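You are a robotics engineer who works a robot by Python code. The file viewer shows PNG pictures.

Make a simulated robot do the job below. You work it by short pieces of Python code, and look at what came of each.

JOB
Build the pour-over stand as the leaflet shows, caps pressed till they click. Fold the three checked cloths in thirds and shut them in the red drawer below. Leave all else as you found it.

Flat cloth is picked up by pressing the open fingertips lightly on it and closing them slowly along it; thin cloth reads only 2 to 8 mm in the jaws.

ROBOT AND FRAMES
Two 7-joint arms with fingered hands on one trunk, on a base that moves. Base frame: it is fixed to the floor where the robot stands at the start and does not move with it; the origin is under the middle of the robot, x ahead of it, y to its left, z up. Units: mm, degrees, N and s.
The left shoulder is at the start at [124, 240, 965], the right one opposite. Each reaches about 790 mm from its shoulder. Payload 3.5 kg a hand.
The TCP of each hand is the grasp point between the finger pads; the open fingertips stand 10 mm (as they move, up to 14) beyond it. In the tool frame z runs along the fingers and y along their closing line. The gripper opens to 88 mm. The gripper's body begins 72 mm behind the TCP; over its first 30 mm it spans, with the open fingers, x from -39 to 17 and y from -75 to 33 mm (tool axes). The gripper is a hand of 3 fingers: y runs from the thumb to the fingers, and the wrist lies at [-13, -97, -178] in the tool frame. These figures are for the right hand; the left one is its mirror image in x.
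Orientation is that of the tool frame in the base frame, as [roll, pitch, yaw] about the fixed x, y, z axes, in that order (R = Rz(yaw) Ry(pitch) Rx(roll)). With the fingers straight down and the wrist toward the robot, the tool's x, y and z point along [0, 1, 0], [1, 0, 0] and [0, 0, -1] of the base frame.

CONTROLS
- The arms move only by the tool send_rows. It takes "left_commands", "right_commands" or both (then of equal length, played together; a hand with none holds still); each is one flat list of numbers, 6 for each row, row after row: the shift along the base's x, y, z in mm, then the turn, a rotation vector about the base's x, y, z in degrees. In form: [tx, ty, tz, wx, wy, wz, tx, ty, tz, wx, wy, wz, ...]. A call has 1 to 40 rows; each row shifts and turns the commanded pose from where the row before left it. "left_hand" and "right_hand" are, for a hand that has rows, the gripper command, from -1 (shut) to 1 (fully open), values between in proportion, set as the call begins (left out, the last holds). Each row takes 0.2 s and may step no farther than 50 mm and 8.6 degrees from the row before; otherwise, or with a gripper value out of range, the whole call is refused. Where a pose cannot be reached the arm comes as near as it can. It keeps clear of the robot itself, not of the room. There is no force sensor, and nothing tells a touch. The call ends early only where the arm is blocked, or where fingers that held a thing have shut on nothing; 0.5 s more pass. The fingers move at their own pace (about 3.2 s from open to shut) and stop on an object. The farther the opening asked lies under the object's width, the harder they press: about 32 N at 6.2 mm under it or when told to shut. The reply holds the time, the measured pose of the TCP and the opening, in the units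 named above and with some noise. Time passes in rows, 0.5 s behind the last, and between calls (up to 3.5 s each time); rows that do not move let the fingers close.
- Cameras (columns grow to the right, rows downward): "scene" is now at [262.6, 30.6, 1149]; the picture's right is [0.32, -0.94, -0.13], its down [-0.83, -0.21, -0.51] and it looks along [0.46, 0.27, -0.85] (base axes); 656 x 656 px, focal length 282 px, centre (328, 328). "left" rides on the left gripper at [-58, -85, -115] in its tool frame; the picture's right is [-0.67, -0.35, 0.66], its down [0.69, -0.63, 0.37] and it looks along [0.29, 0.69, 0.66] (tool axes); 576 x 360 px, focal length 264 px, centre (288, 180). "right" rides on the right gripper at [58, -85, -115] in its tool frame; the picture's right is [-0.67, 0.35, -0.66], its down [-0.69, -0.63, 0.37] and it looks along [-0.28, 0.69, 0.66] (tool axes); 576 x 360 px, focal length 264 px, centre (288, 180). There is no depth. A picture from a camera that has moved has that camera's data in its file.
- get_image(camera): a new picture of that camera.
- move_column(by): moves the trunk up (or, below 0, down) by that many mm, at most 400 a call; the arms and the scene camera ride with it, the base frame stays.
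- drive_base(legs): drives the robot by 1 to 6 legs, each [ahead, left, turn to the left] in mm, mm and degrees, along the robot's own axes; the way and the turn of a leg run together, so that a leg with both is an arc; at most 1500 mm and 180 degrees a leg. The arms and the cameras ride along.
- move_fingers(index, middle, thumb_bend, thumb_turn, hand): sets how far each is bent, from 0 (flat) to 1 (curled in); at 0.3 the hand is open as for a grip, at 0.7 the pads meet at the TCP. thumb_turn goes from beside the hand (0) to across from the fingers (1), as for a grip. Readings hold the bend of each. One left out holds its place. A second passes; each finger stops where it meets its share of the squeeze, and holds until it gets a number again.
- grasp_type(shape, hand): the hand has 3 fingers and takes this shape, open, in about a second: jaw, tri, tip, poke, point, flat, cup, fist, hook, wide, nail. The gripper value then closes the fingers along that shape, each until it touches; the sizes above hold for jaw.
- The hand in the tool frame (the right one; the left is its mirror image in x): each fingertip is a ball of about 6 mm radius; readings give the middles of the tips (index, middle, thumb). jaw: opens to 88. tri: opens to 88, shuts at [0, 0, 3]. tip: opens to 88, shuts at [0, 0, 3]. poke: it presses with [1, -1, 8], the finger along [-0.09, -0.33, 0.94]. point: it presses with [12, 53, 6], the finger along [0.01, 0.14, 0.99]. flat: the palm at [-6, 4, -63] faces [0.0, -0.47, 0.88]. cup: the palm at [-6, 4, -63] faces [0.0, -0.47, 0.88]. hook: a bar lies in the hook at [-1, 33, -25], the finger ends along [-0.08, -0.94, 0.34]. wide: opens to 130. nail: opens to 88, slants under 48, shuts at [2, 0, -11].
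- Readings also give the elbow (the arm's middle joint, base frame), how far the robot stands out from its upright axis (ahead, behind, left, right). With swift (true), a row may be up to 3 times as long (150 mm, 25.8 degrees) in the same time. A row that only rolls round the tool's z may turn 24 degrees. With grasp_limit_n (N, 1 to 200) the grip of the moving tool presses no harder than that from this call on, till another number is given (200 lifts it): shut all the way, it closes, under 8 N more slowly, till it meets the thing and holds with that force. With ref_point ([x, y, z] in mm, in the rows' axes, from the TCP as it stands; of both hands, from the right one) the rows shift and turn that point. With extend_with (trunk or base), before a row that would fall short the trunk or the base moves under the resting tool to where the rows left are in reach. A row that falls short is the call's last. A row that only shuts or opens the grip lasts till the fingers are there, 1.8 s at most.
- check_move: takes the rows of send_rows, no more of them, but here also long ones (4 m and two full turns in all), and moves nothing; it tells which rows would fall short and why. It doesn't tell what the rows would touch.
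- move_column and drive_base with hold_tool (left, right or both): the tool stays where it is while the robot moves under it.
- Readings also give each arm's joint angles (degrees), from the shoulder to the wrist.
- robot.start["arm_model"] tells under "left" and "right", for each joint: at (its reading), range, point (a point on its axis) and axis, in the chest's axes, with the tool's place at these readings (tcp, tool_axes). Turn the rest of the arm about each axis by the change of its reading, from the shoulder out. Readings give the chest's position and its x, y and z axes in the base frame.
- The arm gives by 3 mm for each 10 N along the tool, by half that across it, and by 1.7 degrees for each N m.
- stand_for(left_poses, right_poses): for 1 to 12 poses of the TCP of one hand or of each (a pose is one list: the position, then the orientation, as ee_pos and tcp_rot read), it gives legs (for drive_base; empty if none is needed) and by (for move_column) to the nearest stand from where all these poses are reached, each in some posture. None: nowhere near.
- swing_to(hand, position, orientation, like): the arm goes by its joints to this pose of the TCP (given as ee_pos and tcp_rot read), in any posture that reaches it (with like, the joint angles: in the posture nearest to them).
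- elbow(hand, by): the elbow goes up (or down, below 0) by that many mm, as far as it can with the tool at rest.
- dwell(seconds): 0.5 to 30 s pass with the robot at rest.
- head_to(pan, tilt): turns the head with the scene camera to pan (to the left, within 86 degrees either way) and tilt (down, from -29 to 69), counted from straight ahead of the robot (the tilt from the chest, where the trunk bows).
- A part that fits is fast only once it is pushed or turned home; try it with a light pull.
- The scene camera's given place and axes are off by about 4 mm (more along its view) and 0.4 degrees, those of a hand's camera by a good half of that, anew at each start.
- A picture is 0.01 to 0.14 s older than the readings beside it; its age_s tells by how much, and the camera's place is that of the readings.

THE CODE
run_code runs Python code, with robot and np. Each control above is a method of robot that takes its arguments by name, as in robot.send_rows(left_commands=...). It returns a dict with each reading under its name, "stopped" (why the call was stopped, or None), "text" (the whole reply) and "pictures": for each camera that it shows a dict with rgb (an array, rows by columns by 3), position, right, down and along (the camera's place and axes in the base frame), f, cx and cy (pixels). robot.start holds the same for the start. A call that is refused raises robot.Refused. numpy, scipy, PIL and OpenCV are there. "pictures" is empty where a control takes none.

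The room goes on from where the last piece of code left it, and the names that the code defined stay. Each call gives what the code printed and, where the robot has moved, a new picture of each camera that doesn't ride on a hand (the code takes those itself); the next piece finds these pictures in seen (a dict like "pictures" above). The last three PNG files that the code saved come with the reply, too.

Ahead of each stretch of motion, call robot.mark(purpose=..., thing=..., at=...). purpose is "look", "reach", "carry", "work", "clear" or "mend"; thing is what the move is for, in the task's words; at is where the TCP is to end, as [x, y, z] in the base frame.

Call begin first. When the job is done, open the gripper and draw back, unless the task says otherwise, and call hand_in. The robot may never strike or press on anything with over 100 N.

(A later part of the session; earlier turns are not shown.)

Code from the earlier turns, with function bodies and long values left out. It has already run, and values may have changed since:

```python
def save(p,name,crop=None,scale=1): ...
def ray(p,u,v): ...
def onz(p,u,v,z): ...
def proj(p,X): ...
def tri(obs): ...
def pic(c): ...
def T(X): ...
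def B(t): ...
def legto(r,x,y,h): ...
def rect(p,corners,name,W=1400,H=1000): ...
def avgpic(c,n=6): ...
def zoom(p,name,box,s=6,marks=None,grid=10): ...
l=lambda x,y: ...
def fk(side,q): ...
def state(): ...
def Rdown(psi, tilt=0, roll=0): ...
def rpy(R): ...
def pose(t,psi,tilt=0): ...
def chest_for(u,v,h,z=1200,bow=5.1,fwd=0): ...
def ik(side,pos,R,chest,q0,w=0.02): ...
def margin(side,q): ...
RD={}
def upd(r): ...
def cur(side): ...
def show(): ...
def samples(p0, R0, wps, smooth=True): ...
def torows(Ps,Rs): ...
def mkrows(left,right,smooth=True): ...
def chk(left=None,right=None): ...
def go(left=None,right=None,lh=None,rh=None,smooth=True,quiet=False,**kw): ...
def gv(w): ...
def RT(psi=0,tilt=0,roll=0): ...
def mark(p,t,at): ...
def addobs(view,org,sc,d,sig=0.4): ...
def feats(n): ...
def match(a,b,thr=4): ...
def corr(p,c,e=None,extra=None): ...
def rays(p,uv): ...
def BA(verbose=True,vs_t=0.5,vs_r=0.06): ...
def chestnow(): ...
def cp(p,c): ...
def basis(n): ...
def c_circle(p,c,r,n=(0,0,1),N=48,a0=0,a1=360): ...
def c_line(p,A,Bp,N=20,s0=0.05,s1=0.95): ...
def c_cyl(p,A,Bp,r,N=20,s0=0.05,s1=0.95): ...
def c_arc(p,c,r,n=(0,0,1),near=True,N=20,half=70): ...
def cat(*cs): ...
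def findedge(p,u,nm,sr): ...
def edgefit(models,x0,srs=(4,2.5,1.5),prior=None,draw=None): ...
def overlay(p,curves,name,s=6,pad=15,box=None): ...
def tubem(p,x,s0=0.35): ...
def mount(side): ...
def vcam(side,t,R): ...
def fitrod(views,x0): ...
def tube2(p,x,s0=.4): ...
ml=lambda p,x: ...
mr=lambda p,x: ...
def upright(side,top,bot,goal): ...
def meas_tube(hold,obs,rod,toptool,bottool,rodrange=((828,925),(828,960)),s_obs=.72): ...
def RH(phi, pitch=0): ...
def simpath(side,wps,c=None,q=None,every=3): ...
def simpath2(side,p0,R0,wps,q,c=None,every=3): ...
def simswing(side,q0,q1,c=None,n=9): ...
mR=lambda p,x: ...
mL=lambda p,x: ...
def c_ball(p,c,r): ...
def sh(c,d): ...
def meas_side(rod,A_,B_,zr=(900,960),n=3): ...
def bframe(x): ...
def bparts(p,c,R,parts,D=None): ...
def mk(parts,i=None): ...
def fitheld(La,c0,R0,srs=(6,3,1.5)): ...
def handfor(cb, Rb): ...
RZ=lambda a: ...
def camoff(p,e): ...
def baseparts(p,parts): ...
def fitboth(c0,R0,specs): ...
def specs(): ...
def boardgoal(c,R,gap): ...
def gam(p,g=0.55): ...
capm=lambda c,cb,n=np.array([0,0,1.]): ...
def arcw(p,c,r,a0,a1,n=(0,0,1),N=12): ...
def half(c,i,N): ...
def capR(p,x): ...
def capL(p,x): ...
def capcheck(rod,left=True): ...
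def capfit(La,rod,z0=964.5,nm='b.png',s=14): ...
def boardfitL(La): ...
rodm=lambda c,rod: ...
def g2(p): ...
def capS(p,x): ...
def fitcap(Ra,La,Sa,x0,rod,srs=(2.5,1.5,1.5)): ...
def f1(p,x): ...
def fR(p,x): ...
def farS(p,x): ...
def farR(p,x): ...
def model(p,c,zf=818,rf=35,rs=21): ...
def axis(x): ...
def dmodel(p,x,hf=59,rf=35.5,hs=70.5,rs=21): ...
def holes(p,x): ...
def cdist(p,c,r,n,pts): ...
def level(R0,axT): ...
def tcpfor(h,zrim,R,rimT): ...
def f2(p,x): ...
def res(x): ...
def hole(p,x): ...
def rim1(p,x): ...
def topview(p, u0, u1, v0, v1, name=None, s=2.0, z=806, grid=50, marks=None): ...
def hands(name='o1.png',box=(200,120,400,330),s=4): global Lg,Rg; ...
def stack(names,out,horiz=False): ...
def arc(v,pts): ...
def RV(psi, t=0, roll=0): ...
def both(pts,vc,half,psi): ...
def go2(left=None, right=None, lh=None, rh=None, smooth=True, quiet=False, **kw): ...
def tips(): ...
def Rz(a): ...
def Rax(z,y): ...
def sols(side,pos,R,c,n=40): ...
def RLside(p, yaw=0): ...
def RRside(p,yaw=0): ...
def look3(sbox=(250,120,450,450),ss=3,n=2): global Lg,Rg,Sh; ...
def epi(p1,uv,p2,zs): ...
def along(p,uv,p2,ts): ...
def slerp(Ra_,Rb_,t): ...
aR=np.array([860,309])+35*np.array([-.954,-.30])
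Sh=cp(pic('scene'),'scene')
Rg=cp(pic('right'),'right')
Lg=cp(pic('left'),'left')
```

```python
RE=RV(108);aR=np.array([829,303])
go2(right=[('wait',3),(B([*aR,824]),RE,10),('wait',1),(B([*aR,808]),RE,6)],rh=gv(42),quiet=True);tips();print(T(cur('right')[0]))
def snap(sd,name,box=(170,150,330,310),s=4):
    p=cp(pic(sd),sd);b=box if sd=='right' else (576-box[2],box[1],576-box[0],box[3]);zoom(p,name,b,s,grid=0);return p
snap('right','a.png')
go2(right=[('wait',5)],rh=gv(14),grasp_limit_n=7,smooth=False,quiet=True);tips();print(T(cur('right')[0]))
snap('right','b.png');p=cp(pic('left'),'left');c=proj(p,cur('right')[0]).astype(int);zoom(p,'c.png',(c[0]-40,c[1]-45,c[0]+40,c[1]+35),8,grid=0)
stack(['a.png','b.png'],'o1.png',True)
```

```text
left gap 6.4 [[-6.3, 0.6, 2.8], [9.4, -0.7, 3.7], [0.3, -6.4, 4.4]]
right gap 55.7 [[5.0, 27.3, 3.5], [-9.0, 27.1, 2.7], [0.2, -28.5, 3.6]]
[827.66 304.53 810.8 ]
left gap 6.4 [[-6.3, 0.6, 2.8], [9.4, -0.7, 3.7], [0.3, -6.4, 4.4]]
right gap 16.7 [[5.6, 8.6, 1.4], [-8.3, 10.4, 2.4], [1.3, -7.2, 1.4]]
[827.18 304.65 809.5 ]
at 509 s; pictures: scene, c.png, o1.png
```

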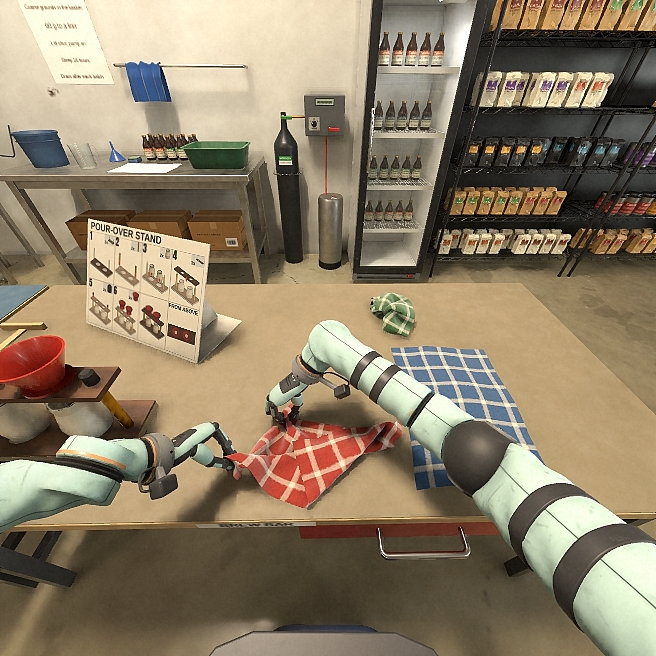

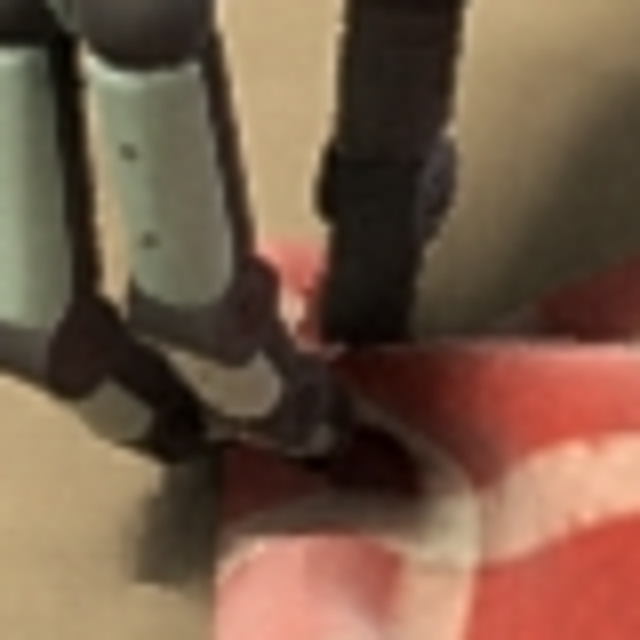

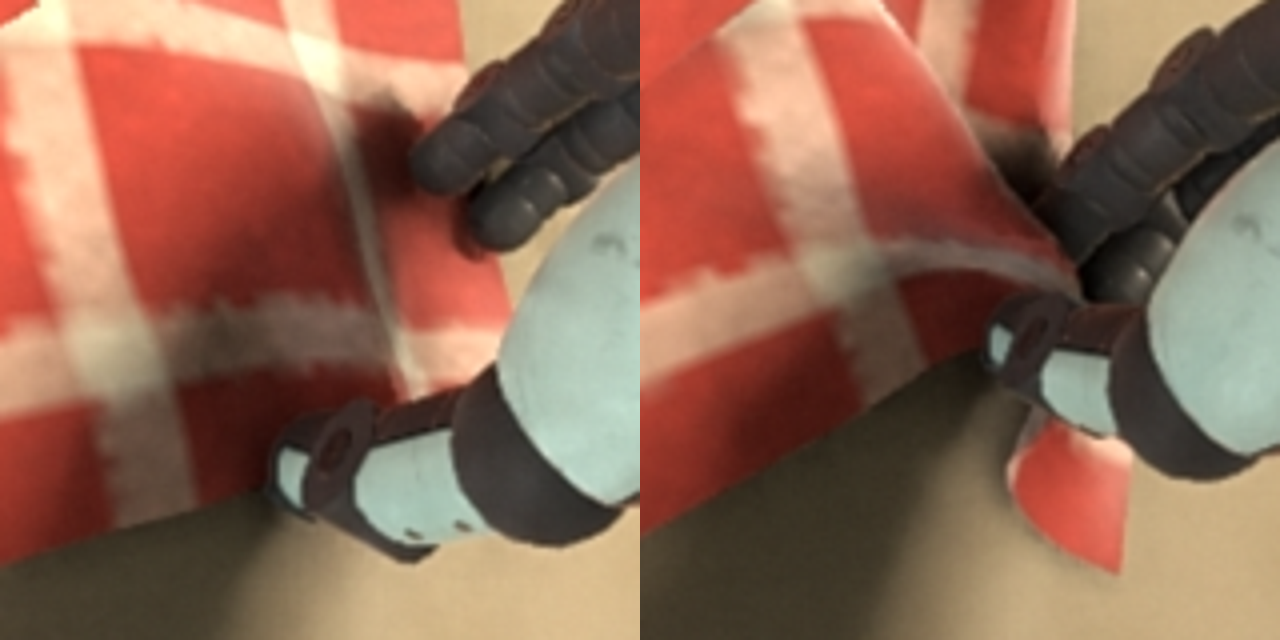

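```python
go2(right=[('wait',6)],rh=-1,grasp_limit_n=7,smooth=False,quiet=True);tips();print(T(cur('right')[0]))
snap('right','b.png');p=cp(pic('left'),'left');c=proj(p,cur('right')[0]).astype(int);zoom(p,'c.png',(c[0]-40,c[1]-45,c[0]+40,c[1]+35),8,grid=0)
stack(['b.png','c.png'],'o1.png',True)
```

```text
left gap 6.4 [[-6.3, 0.6, 2.8], [9.4, -0.7, 3.7], [0.3, -6.4, 4.4]]
right gap 13.0 [[4.4, 6.5, 1.2], [-8.9, 6.8, 1.9], [0.3, -6.4, 1.4]]
[827.2  304.75 809.9 ]
at 512 s; pictures: scene, o1.png
```

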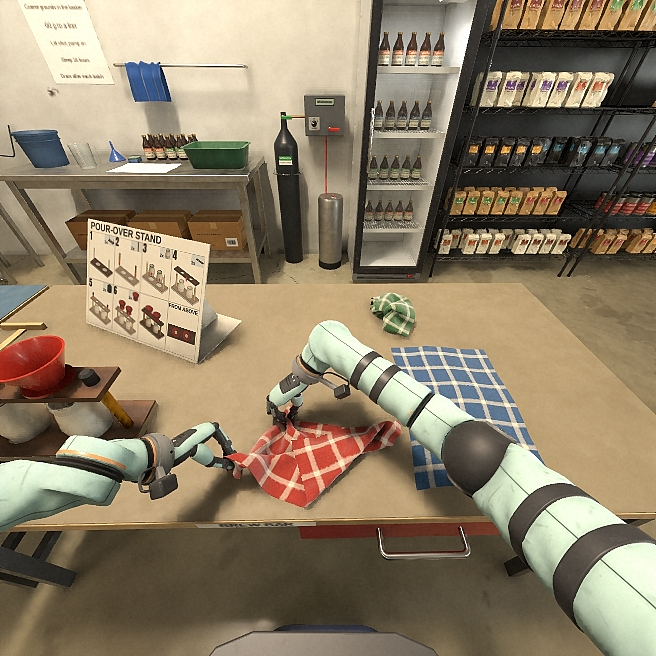

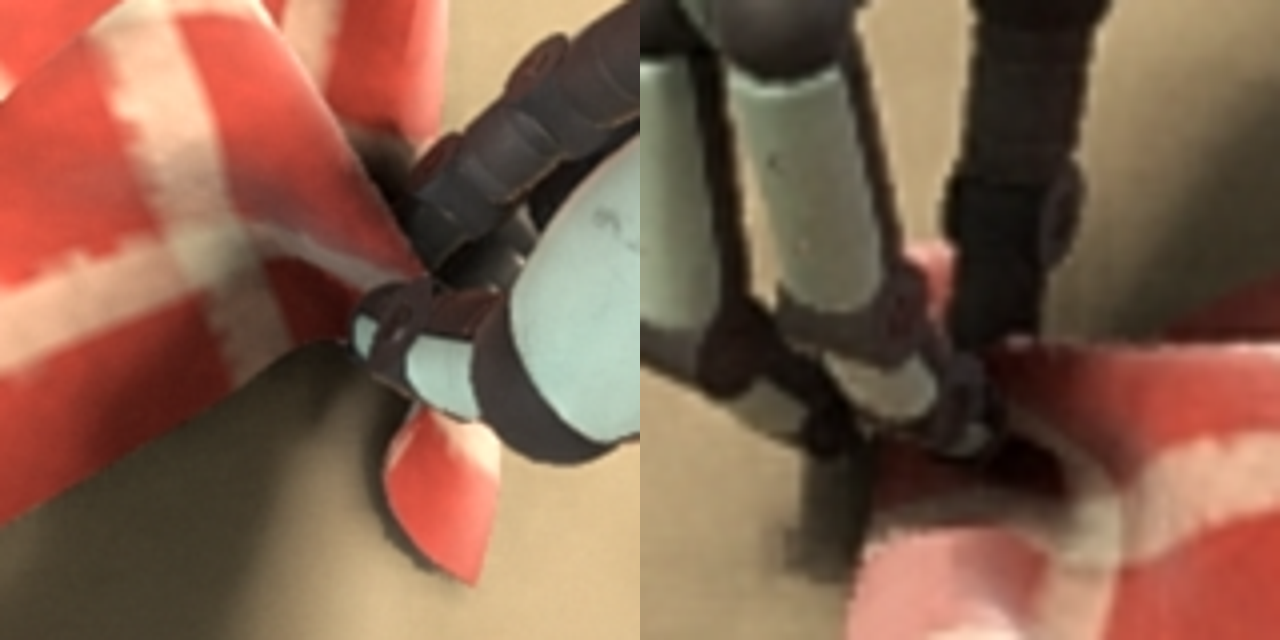

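```python
def gap(sd):
    f=np.array(RD[sd+'_fingertips']);return (f[0,1]+f[1,1])/2-f[2,1]
go2(right=[(B([822,292,855]),RV(100),8)],quiet=True);tips()
if gap('right')>6:
    wl=[(B([800,335,960]),RV(-12,5),16),(B([905,312,1090]),RV(-15,15),22),(B([1000,310,1200]),RV(-15,25),22)]
    wr=[(B([830,170,960]),RV(62,8),18.5),(B([905,135,1090]),RV(48,20),20),(B([1000,132,1200]),RV(48,30),22)]
    t=chk(left=wl,right=wr)
    PL,_=samples(*cur('left'),wl);PR,_=samples(*cur('right'),wr);print(len(PL),len(PR),[round(np.linalg.norm(a-b)) for a,b in zip(PL,PR)])
hands(box=(60,60,360,360),s=2)
```

```text
left gap 6.4 [[-6.3, 0.6, 2.8], [9.4, -0.7, 3.7], [0.3, -6.4, 4.4]]
right gap 13.0 [[4.4, 6.5, 1.2], [-8.9, 6.8, 1.9], [0.3, -6.4, 1.4]]
25 every row is in reach
left fingertips at the last pose, as now bent (base frame): [[906.0, 523.0, 1197.0], [904.0, 538.0, 1196.0], [899.0, 529.0, 1193.0]]
right fingertips at the last pose, as now bent (base frame): [[943.0, 363.0, 1198.0], [954.0, 357.0, 1203.0], [941.0, 350.0, 1196.0]]
28 27 [141, 141, 141, 143, 145, 148, 152, 157, 162, 168, 173, 175, 175, 176, 177, 178, 179, 180, 180, 179, 179, 179, 179, 179, 179, 179, 178]
at 515 s; pictures: scene, o1.png
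```

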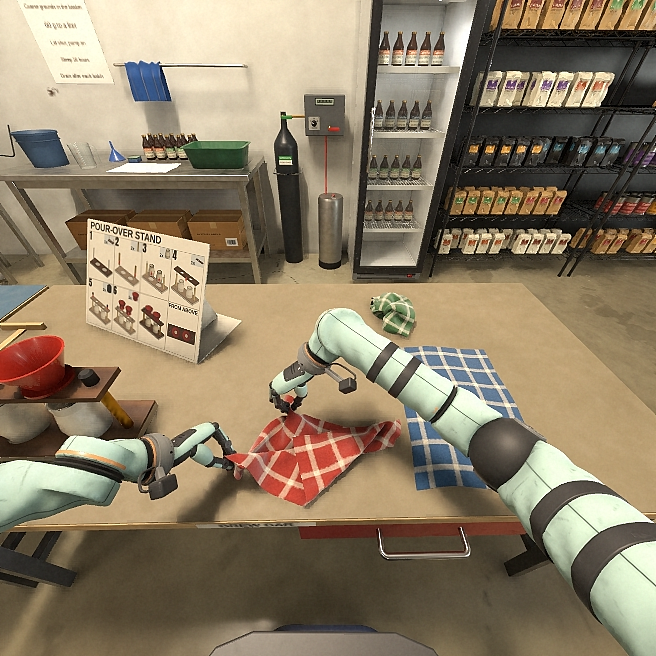

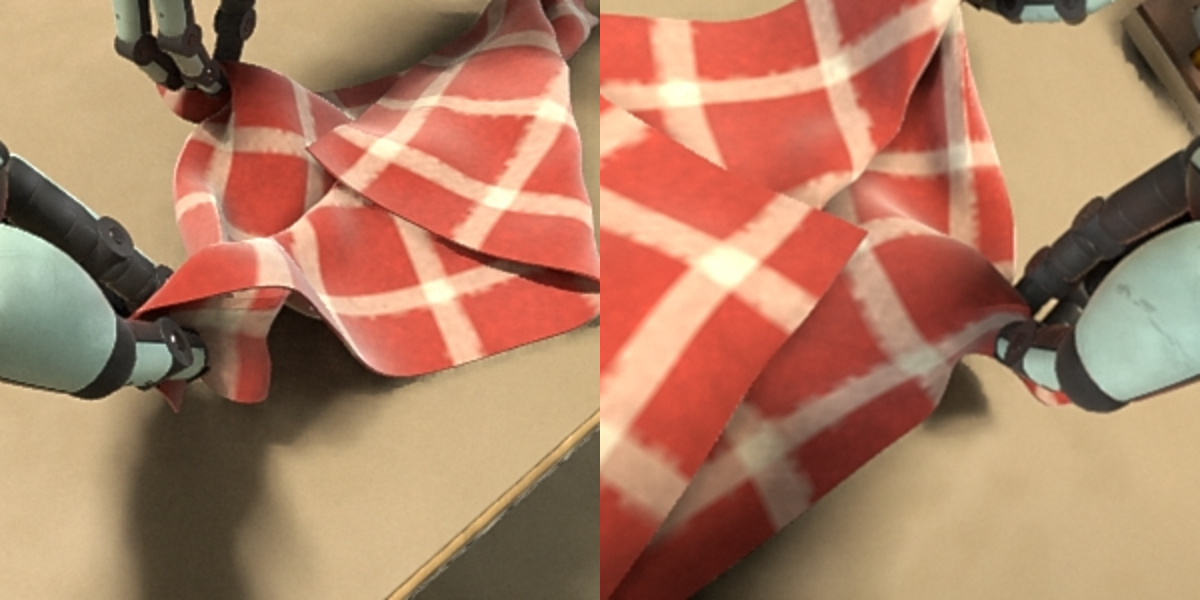

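```python
def sync(keys):
    # keys: list of (posL,RL,posR,RR,n_rows): both hands reach each key together
    wl=[];wr=[];a=list(cur('left'));b=list(cur('right'))
    for pl,Rl,pr,Rr,n in keys:
        pl=a[0] if pl is None else B(pl);pr=b[0] if pr is None else B(pr);Rl=a[1] if Rl is None else Rl;Rr=b[1] if Rr is None else Rr
        for i in range(1,n+1):
            t=i/n;wl.append((a[0]+(pl-a[0])*t,slerp(a[1],Rl,t),60,9));wr.append((b[0]+(pr-b[0])*t,slerp(b[1],Rr,t),60,9))
        a=[pl,Rl];b=[pr,Rr]
    return wl,wr
RLf=Rz(-45)@RT(0,45)
wl,wr=sync([([800,335,960],slerp(cur('left')[1],RLf,.6),[830,168,960],RV(62,8),9),([900,312,1090],RLf,[905,136,1090],RV(48,20),8),([995,310,1200],RLf,[995,134,1200],RV(48,30),8)])
chk(left=wl,right=wr);simpath('left',wl,every=6)
go2(left=wl,right=wr);tips()
Sh=cp(pic('scene'),'scene');zoom(Sh,'o2.png',(200,150,460,450),4,grid=50);hands(box=(0,60,400,360),s=2)
```

```text
25 every row is in reach
left fingertips at the last pose, as now bent (base frame): [[898.0, 519.0, 1198.0], [906.0, 532.0, 1196.0], [897.0, 527.0, 1192.0]]
right fingertips at the last pose, as now bent (base frame): [[938.0, 363.0, 1198.0], [949.0, 357.0, 1204.0], [936.0, 350.0, 1197.0]]
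0 [715. 386. 855.] [ 33.  77. -49. 135.  50. -45.  91.] 0.0 elb [ 494.  742. 1067.] wr [ 636.  501. 1003.]
6 [772. 352. 925.] [ 40.  73. -46. 134.  41. -43.  83.] 0.0 elb [ 524.  727. 1061.] wr [ 662.  476. 1042.]
12 [ 838.  326. 1009.] [ 54.  70. -47. 126.  40. -35.  70.] 0.0 elb [ 565.  709. 1083.] wr [ 712.  462. 1092.]
18 [ 912.  312. 1104.] [ 75.  69. -57. 110.  48. -20.  53.] 0.0 elb [ 606.  684. 1143.] wr [ 783.  458. 1161.]
24 [ 983.  310. 1186.] [ 97.  65. -72.  88. 101. -15.   8.] 0.0 elb [ 637.  641. 1212.] wr [ 855.  457. 1244.]
25 [ 995.  310. 1200.] [ 96.  62. -68.  83. 107. -20.   2.] 0.0 elb [ 644.  632. 1208.] wr [ 867.  456. 1257.]
left T [ 995.31  309.77 1199.3 ] rpy [135.1   0.3  58.4] grip 0.0 q [ 129.   62. -120.   85.   68.   14.   50.] elbow [ 618.  597. 1317.]
right T [ 993.11  134.41 1199.7 ] rpy [158.6  21.9 147.2] grip 6.7 q [ 87.  36. -25.  78.  81. -87.  14.] elbow [ 687.  -92. 1142.]
t 522.1 base [318.35 225.31] 12.4 chest [282.0, 298.0, 1138.1]
left gap 7.1 [[-5.5, 0.7, 3.4], [9.4, -0.7, 3.7], [0.8, -7.1, 4.4]]
right gap 13.0 [[4.4, 6.5, 1.2], [-8.9, 6.8, 1.9], [0.3, -6.4, 1.4]]
at 524 s; pictures: scene, o2.png, o1.png
```

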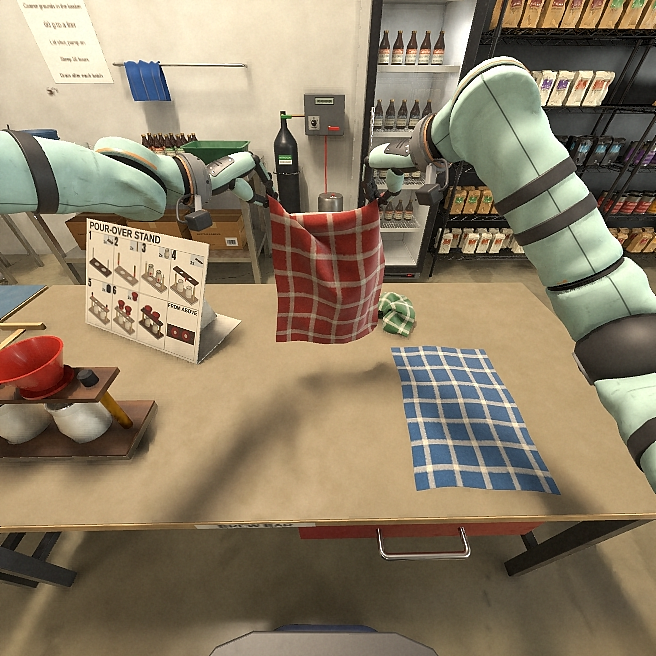

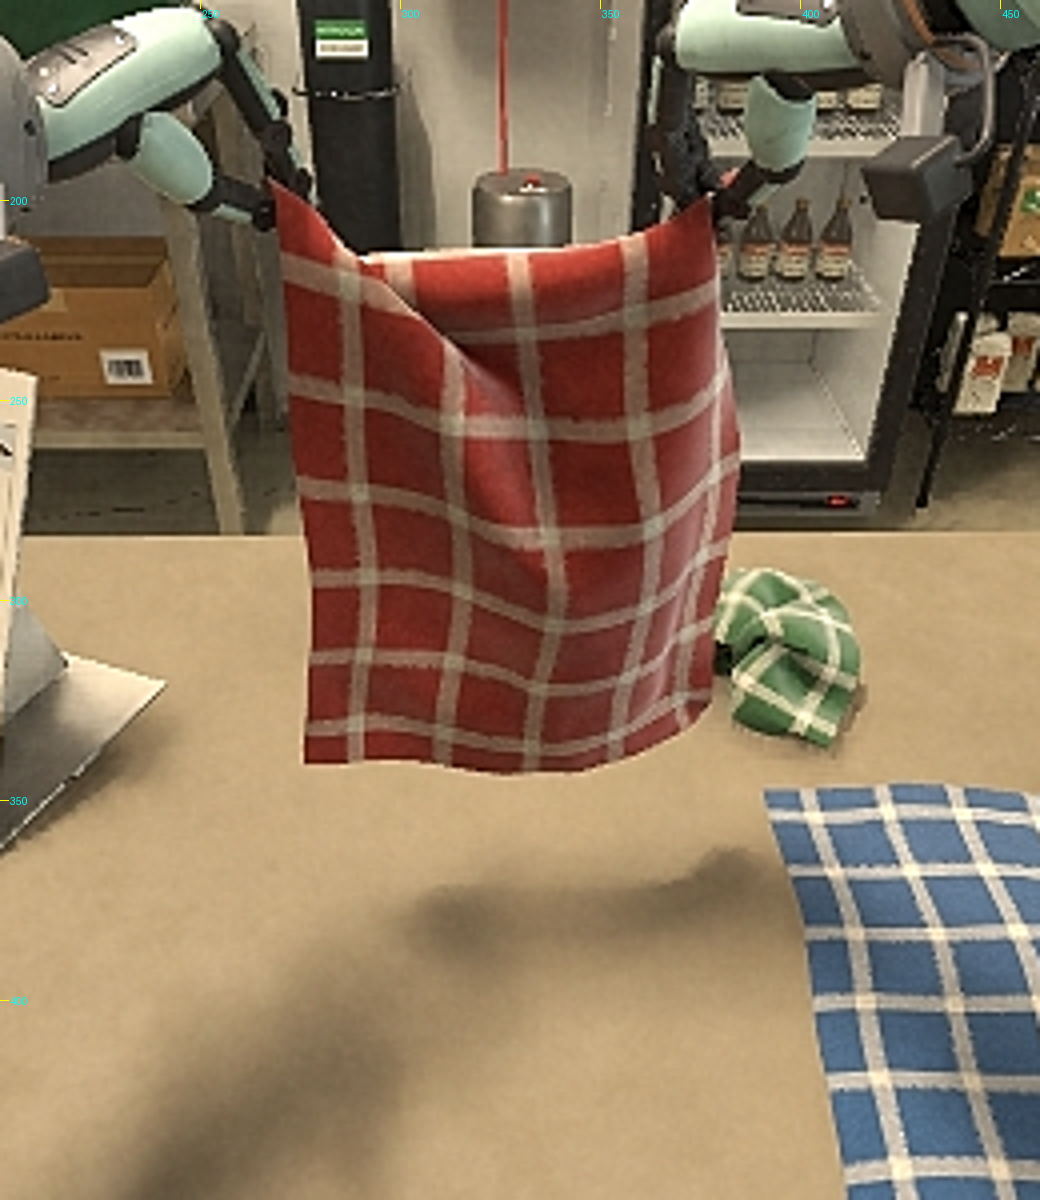

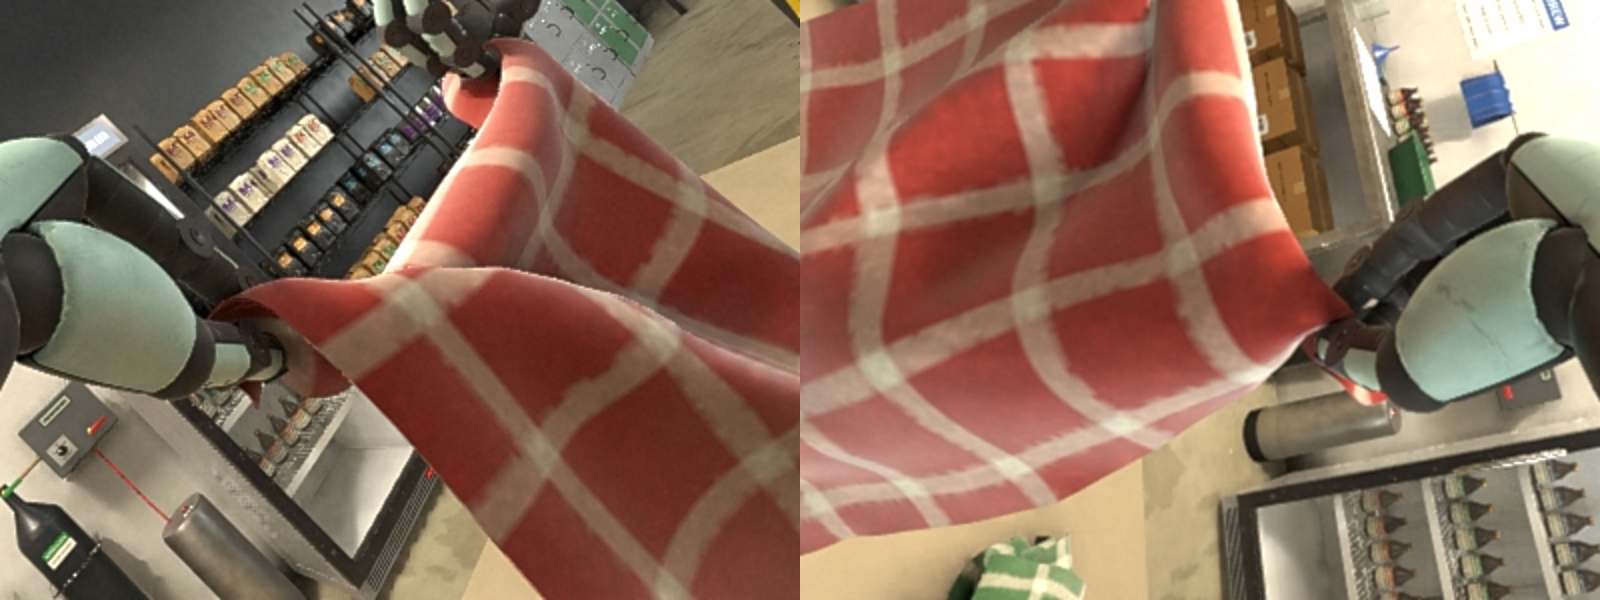

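```python
mark('work','red checked cloth',B([845,222,835]))
wl,wr=sync([([998,315,1155],RLf,[998,129,1155],RV(48,30),5),([735,315,920],RLf,[735,129,915],RV(48,12),16)])
chk(left=wl,right=wr);simpath('left',wl,every=4)
```

```text
21 every row is in reach
left fingertips at the last pose, as now bent (base frame): [[643.0, 467.0, 918.0], [651.0, 480.0, 917.0], [643.0, 475.0, 912.0]]
right fingertips at the last pose, as now bent (base frame): [[685.0, 300.0, 913.0], [698.0, 294.0, 916.0], [684.0, 287.0, 914.0]]
0 [ 995.  310. 1199.] [ 129.   61. -121.   84.   67.   15.   51.] 0.0 elb [ 621.  593. 1316.] wr [ 866.  456. 1257.]
4 [ 997.  314. 1164.] [ 121.   62. -113.   85.   71.   13.   41.] 0.0 elb [ 631.  607. 1286.] wr [ 869.  460. 1221.]
8 [ 949.  315. 1111.] [ 122.   66. -121.  101.  109.   22.   -5.] 0.0 elb [ 617.  626. 1287.] wr [ 820.  461. 1168.]
12 [ 883.  315. 1052.] [ 122.   68. -130.  117.  118.   39.  -28.] 0.0 elb [ 609.  637. 1285.] wr [ 755.  461. 1109.]
16 [817. 315. 993.] [ 115.   69. -133.  129.  115.   54.  -45.] 0.0 elb [ 616.  646. 1258.] wr [ 689.  461. 1051.]
20 [751. 315. 935.] [ 102.   66. -133.  136.  106.   70.  -61.] 0.0 elb [ 629.  652. 1206.] wr [623. 461. 992.]
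21 [735. 315. 920.] [  98.   65. -133.  137.  103.   73.  -64.] 0.0 elb [ 631.  653. 1189.] wr [607. 461. 977.]
at 524 s; pictures: scene
```

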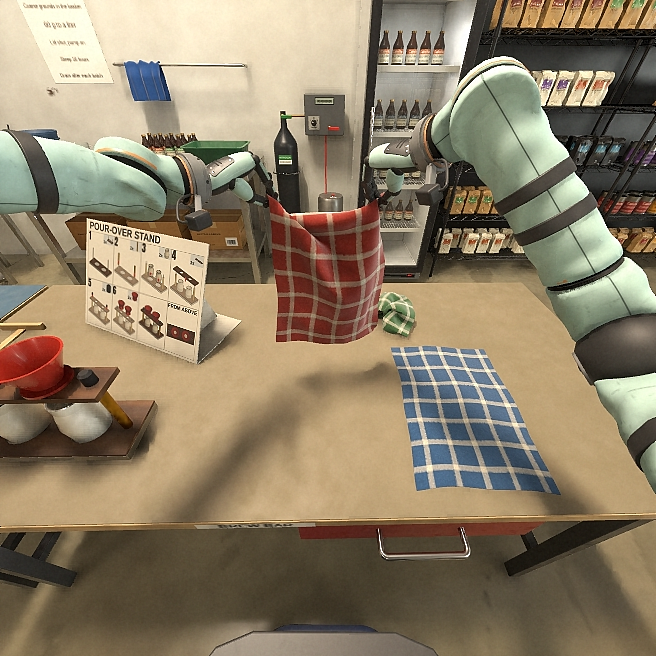

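```python
r=upd(robot.elbow(hand='left',by=-170));print(r['stopped']);show();tips()
wl,wr=sync([([998,315,1155],RLf,[998,129,1155],RV(48,30),5),([735,315,920],RLf,[735,129,915],RV(48,12),16)])
chk(left=wl,right=wr);simpath('left',wl,every=4)
```

```text
None
left T [ 995.84  309.85 1198.6 ] rpy [135.2   0.3  58.4] grip 0.0 q [111.  66. -90.  86. -51.   8. 158.] elbow [ 632.  627. 1257.]
right T [ 993.27  134.68 1199.8 ] rpy [158.7  21.9 147.2] grip 6.7 q [ 88.  36. -25.  78.  81. -87.  14.] elbow [ 687.  -92. 1142.]
t 526.1 base [318.35 225.31] 12.4 chest [282.9, 298.5, 1136.7]
left gap 7.1 [[-5.5, 0.7, 3.4], [9.4, -0.7, 3.7], [0.8, -7.1, 4.4]]
right gap 13.0 [[4.4, 6.5, 1.2], [-8.9, 6.8, 1.9], [0.3, -6.4, 1.4]]
21 every row is in reach
left fingertips at the last pose, as now bent (base frame): [[643.0, 467.0, 919.0], [651.0, 480.0, 918.0], [643.0, 475.0, 913.0]]
right fingertips at the last pose, as now bent (base frame): [[685.0, 300.0, 913.0], [698.0, 294.0, 915.0], [684.0, 287.0, 913.0]]
0 [ 996.  310. 1199.] [109.  65. -88.  84. -51.   9. 156.] 0.0 elb [ 636.  626. 1251.] wr [ 867.  456. 1256.]
4 [ 998.  314. 1164.] [103.  65. -85.  86. -52.   7. 153.] 0.0 elb [ 639.  633. 1227.] wr [ 869.  460. 1221.]
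8 [ 949.  315. 1111.] [107.  70. -99. 101. -43. -10. 155.] 0.0 elb [ 618.  653. 1239.] wr [ 820.  461. 1168.]
12 [ 883.  315. 1052.] [ 106.   75. -107.  118.  -35.  -27.  150.] 0.0 elb [ 603.  671. 1234.] wr [ 755.  461. 1109.]
16 [817. 315. 993.] [  98.   76. -111.  130.  -33.  -43.  147.] 0.0 elb [ 598.  684. 1208.] wr [ 689.  461. 1051.]
20 [751. 315. 935.] [  87.   74. -114.  137.  -36.  -57.  144.] 0.0 elb [ 600.  690. 1165.] wr [623. 461. 992.]
21 [735. 315. 920.] [  83.   72. -115.  138.  -38.  -61.  144.] 0.0 elb [ 600.  690. 1151.] wr [607. 461. 977.]
at 527 s; pictures: scene
```

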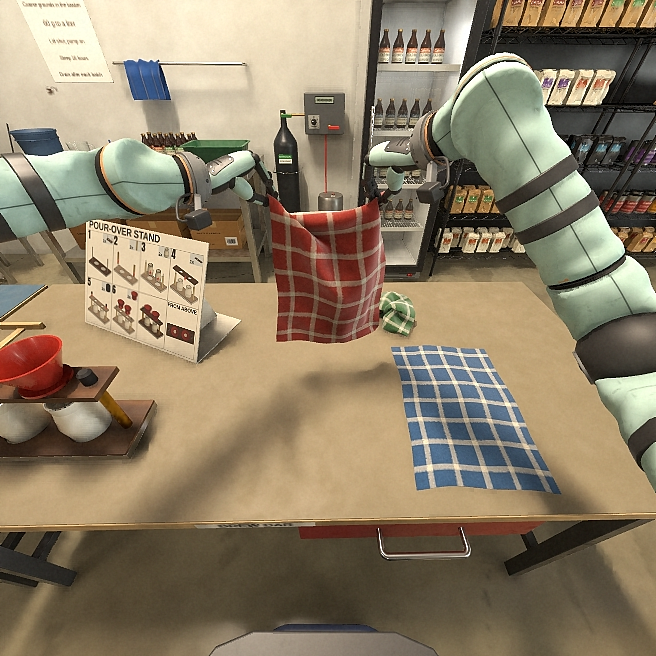

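```python
go2(left=wl,right=wr);tips()
Sh=cp(pic('scene'),'scene');topview(Sh,620,1100,0,450,'o2.png',1.8,z=805);hands(box=(0,0,400,360),s=2)
```

```text
left T [734.45 314.73 918.9 ] rpy [135.1   0.2  58.5] grip 0.0 q [  77.   74. -108.  139.  -37.  -58.  139.] elbow [ 589.  699. 1138.]
right T [733.06 129.63 915.  ] rpy [171.8   8.5 150.6] grip 6.7 q [ 40.  46. -34. 138.  68. -94.  49.] elbow [ 551. -199.  962.]
t 536.4 base [318.35 225.31] 12.4 chest [280.3, 297.6, 1138.2]
left gap 7.1 [[-5.5, 0.7, 3.4], [9.4, -0.7, 3.7], [0.8, -7.1, 4.4]]
right gap 13.0 [[4.4, 6.5, 1.2], [-8.9, 6.8, 1.9], [0.3, -6.4, 1.4]]
at 536 s; pictures: scene, o2.png, o1.png
```

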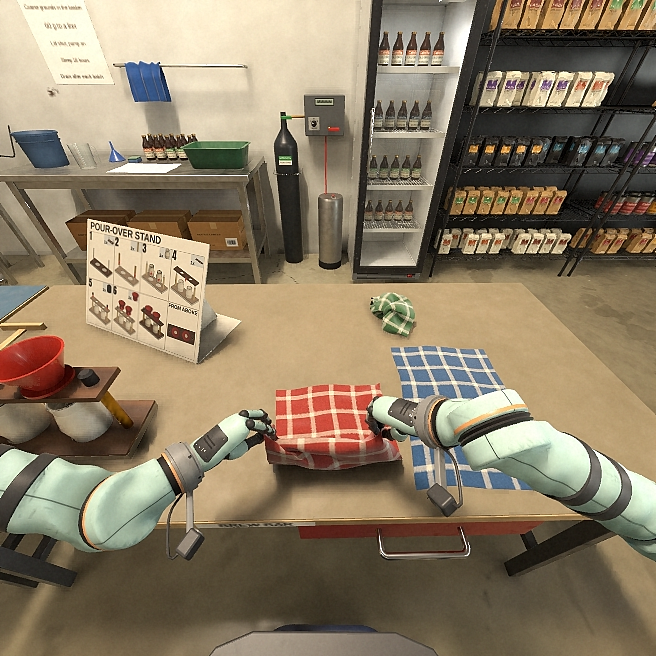

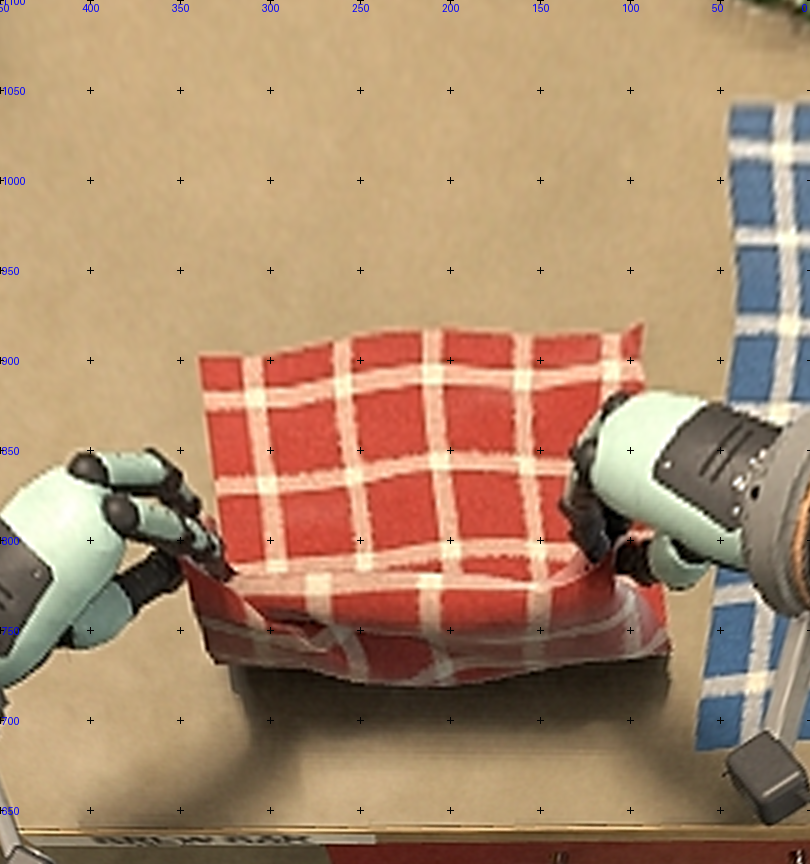

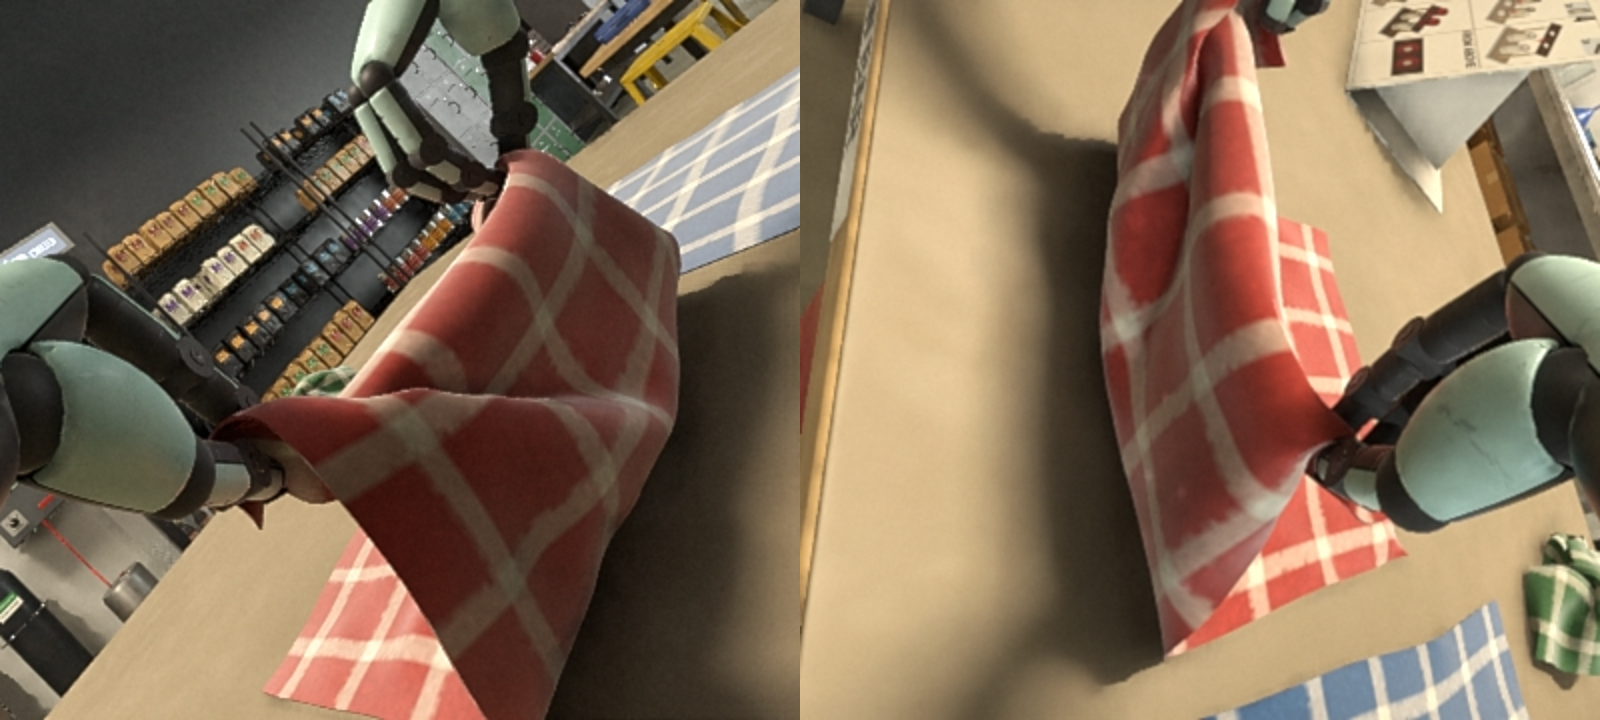

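```python
wl,wr=sync([([730,315,884],RLf,[735,127,880],RV(48,5),4),([762,315,858],RLf,[770,127,852],RV(48,-5),4)])
chk(left=wl,right=wr);go2(left=wl,right=wr);tips()
Sh=cp(pic('scene'),'scene');topview(Sh,620,980,30,420,'o2.png',2.4,z=808);hands(box=(0,0,400,360),s=2)
```

```text
8 every row is in reach
left fingertips at the last pose, as now bent (base frame): [[670.0, 474.0, 857.0], [678.0, 486.0, 855.0], [670.0, 482.0, 851.0]]
right fingertips at the last pose, as now bent (base frame): [[719.0, 306.0, 850.0], [732.0, 300.0, 849.0], [718.0, 293.0, 851.0]]
left T [762.36 315.11 857.5 ] rpy [134.8   0.1  58.3] grip 0.0 q [  71.   66. -108.  125.  -47.  -57.  146.] elbow [ 602.  682. 1097.]
right T [768.11 128.04 851.9 ] rpy [-177.1   -3.9  151.2] grip 6.7 q [ 43.  43. -37. 117.  80. -88.  39.] elbow [ 568. -184.  961.]
t 539.5 base [318.35 225.31] 12.4 chest [281.1, 297.8, 1137.1]
left gap 7.1 [[-5.5, 0.7, 3.4], [9.4, -0.7, 3.7], [0.8, -7.1, 4.4]]
right gap 13.0 [[4.4, 6.5, 1.2], [-8.9, 6.8, 1.9], [0.3, -6.4, 1.4]]
at 540 s; pictures: scene, o2.png, o1.png
```

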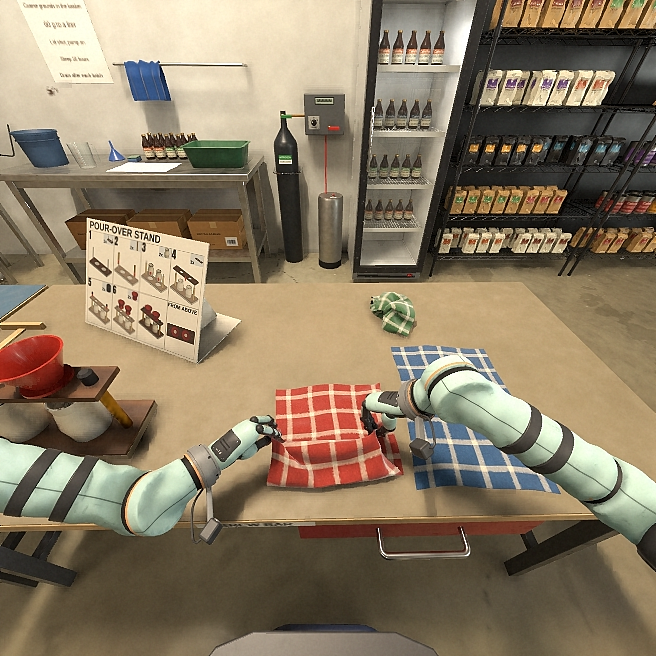

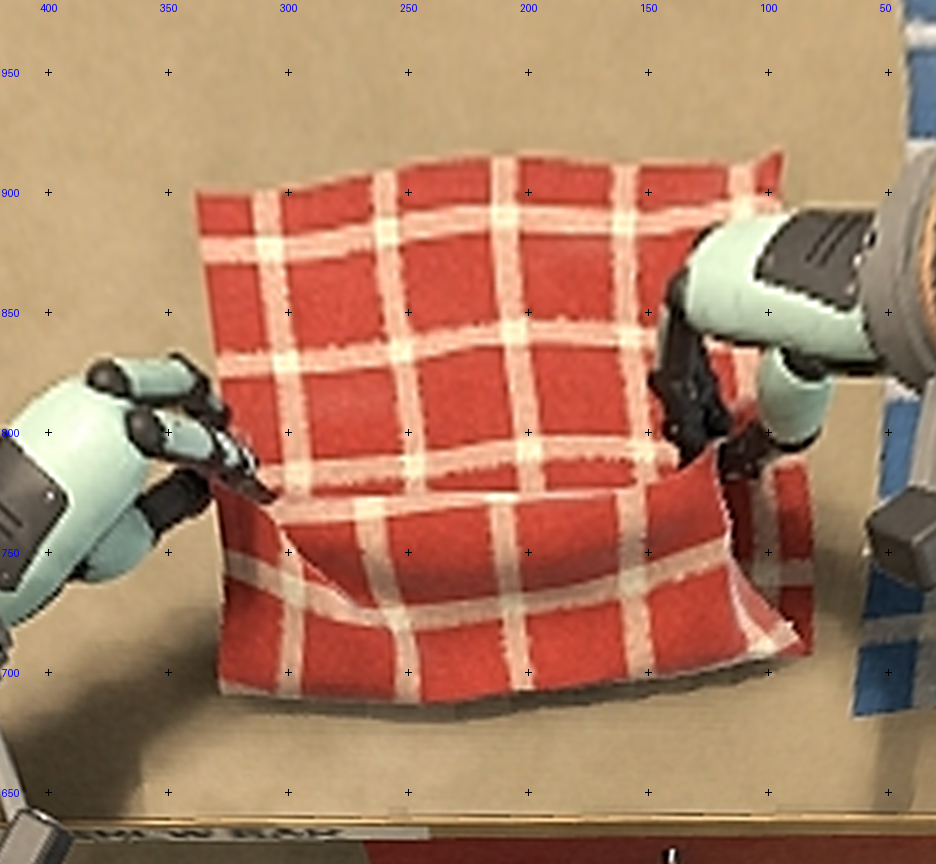

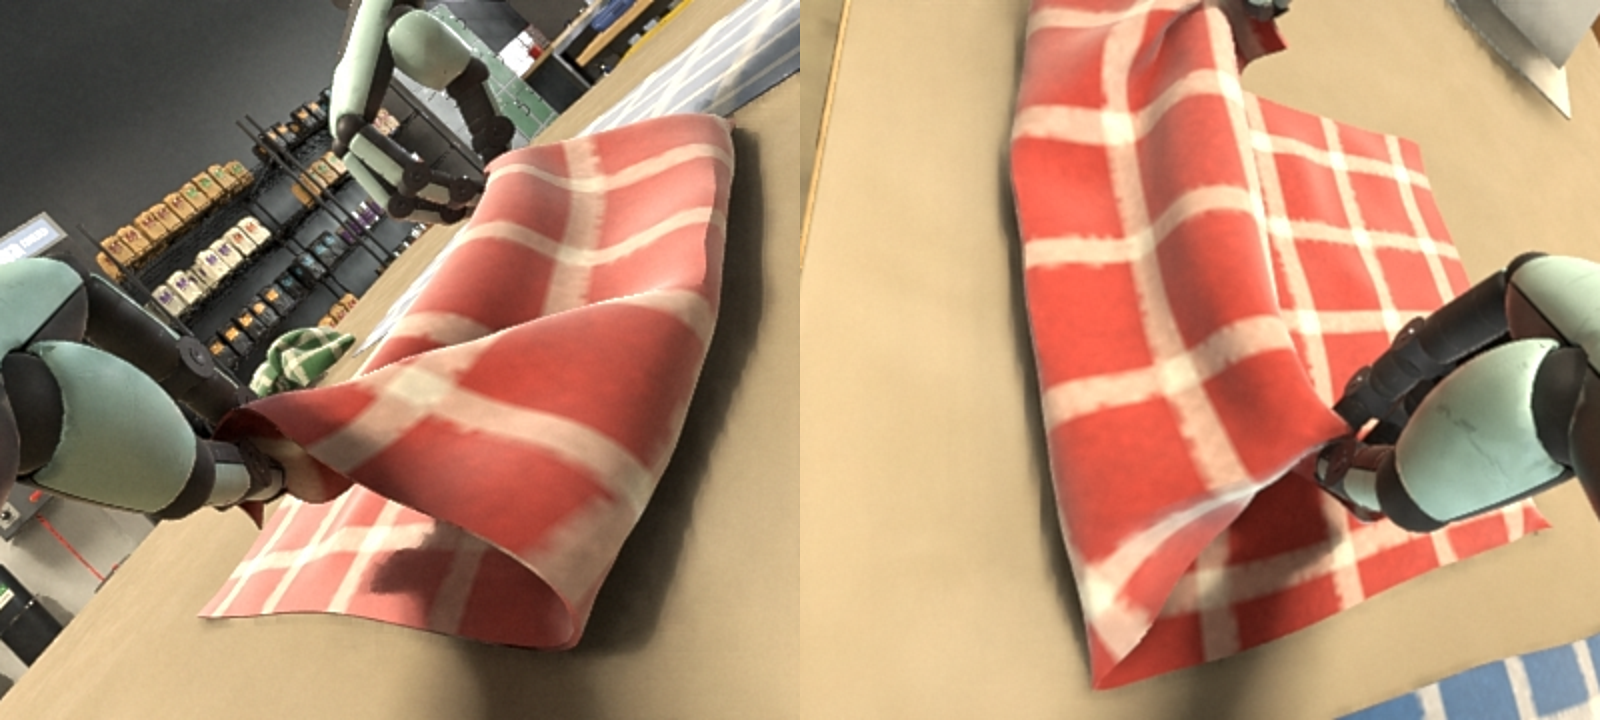

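```python
wl,wr=sync([([749,316,832],RLf,[755,126,826],RV(48,18),5)])
go2(left=wl,right=wr);tips()
Sh=cp(pic('scene'),'scene');topview(Sh,620,980,30,420,'o2.png',2.4,z=808);hands(box=(0,0,400,360),s=2)
```

```text
left T [748.98 316.27 831.9 ] rpy [134.8   0.1  58.3] grip 0.0 q [  67.   64. -109.  123.  -50.  -60.  148.] elbow [ 602.  678. 1079.]
right T [753.09 126.61 825.9 ] rpy [167.4  13.  150. ] grip 6.7 q [ 25.  40. -37. 128.  43. -72.  29.] elbow [ 487. -187.  909.]
t 541.2 base [318.35 225.31] 12.4 chest [280.2, 297.6, 1137.9]
left gap 7.1 [[-5.5, 0.7, 3.4], [9.4, -0.7, 3.7], [0.8, -7.1, 4.4]]
right gap 13.0 [[4.4, 6.5, 1.2], [-8.9, 6.8, 1.9], [0.3, -6.4, 1.4]]
at 541 s; pictures: scene, o2.png, o1.png
```

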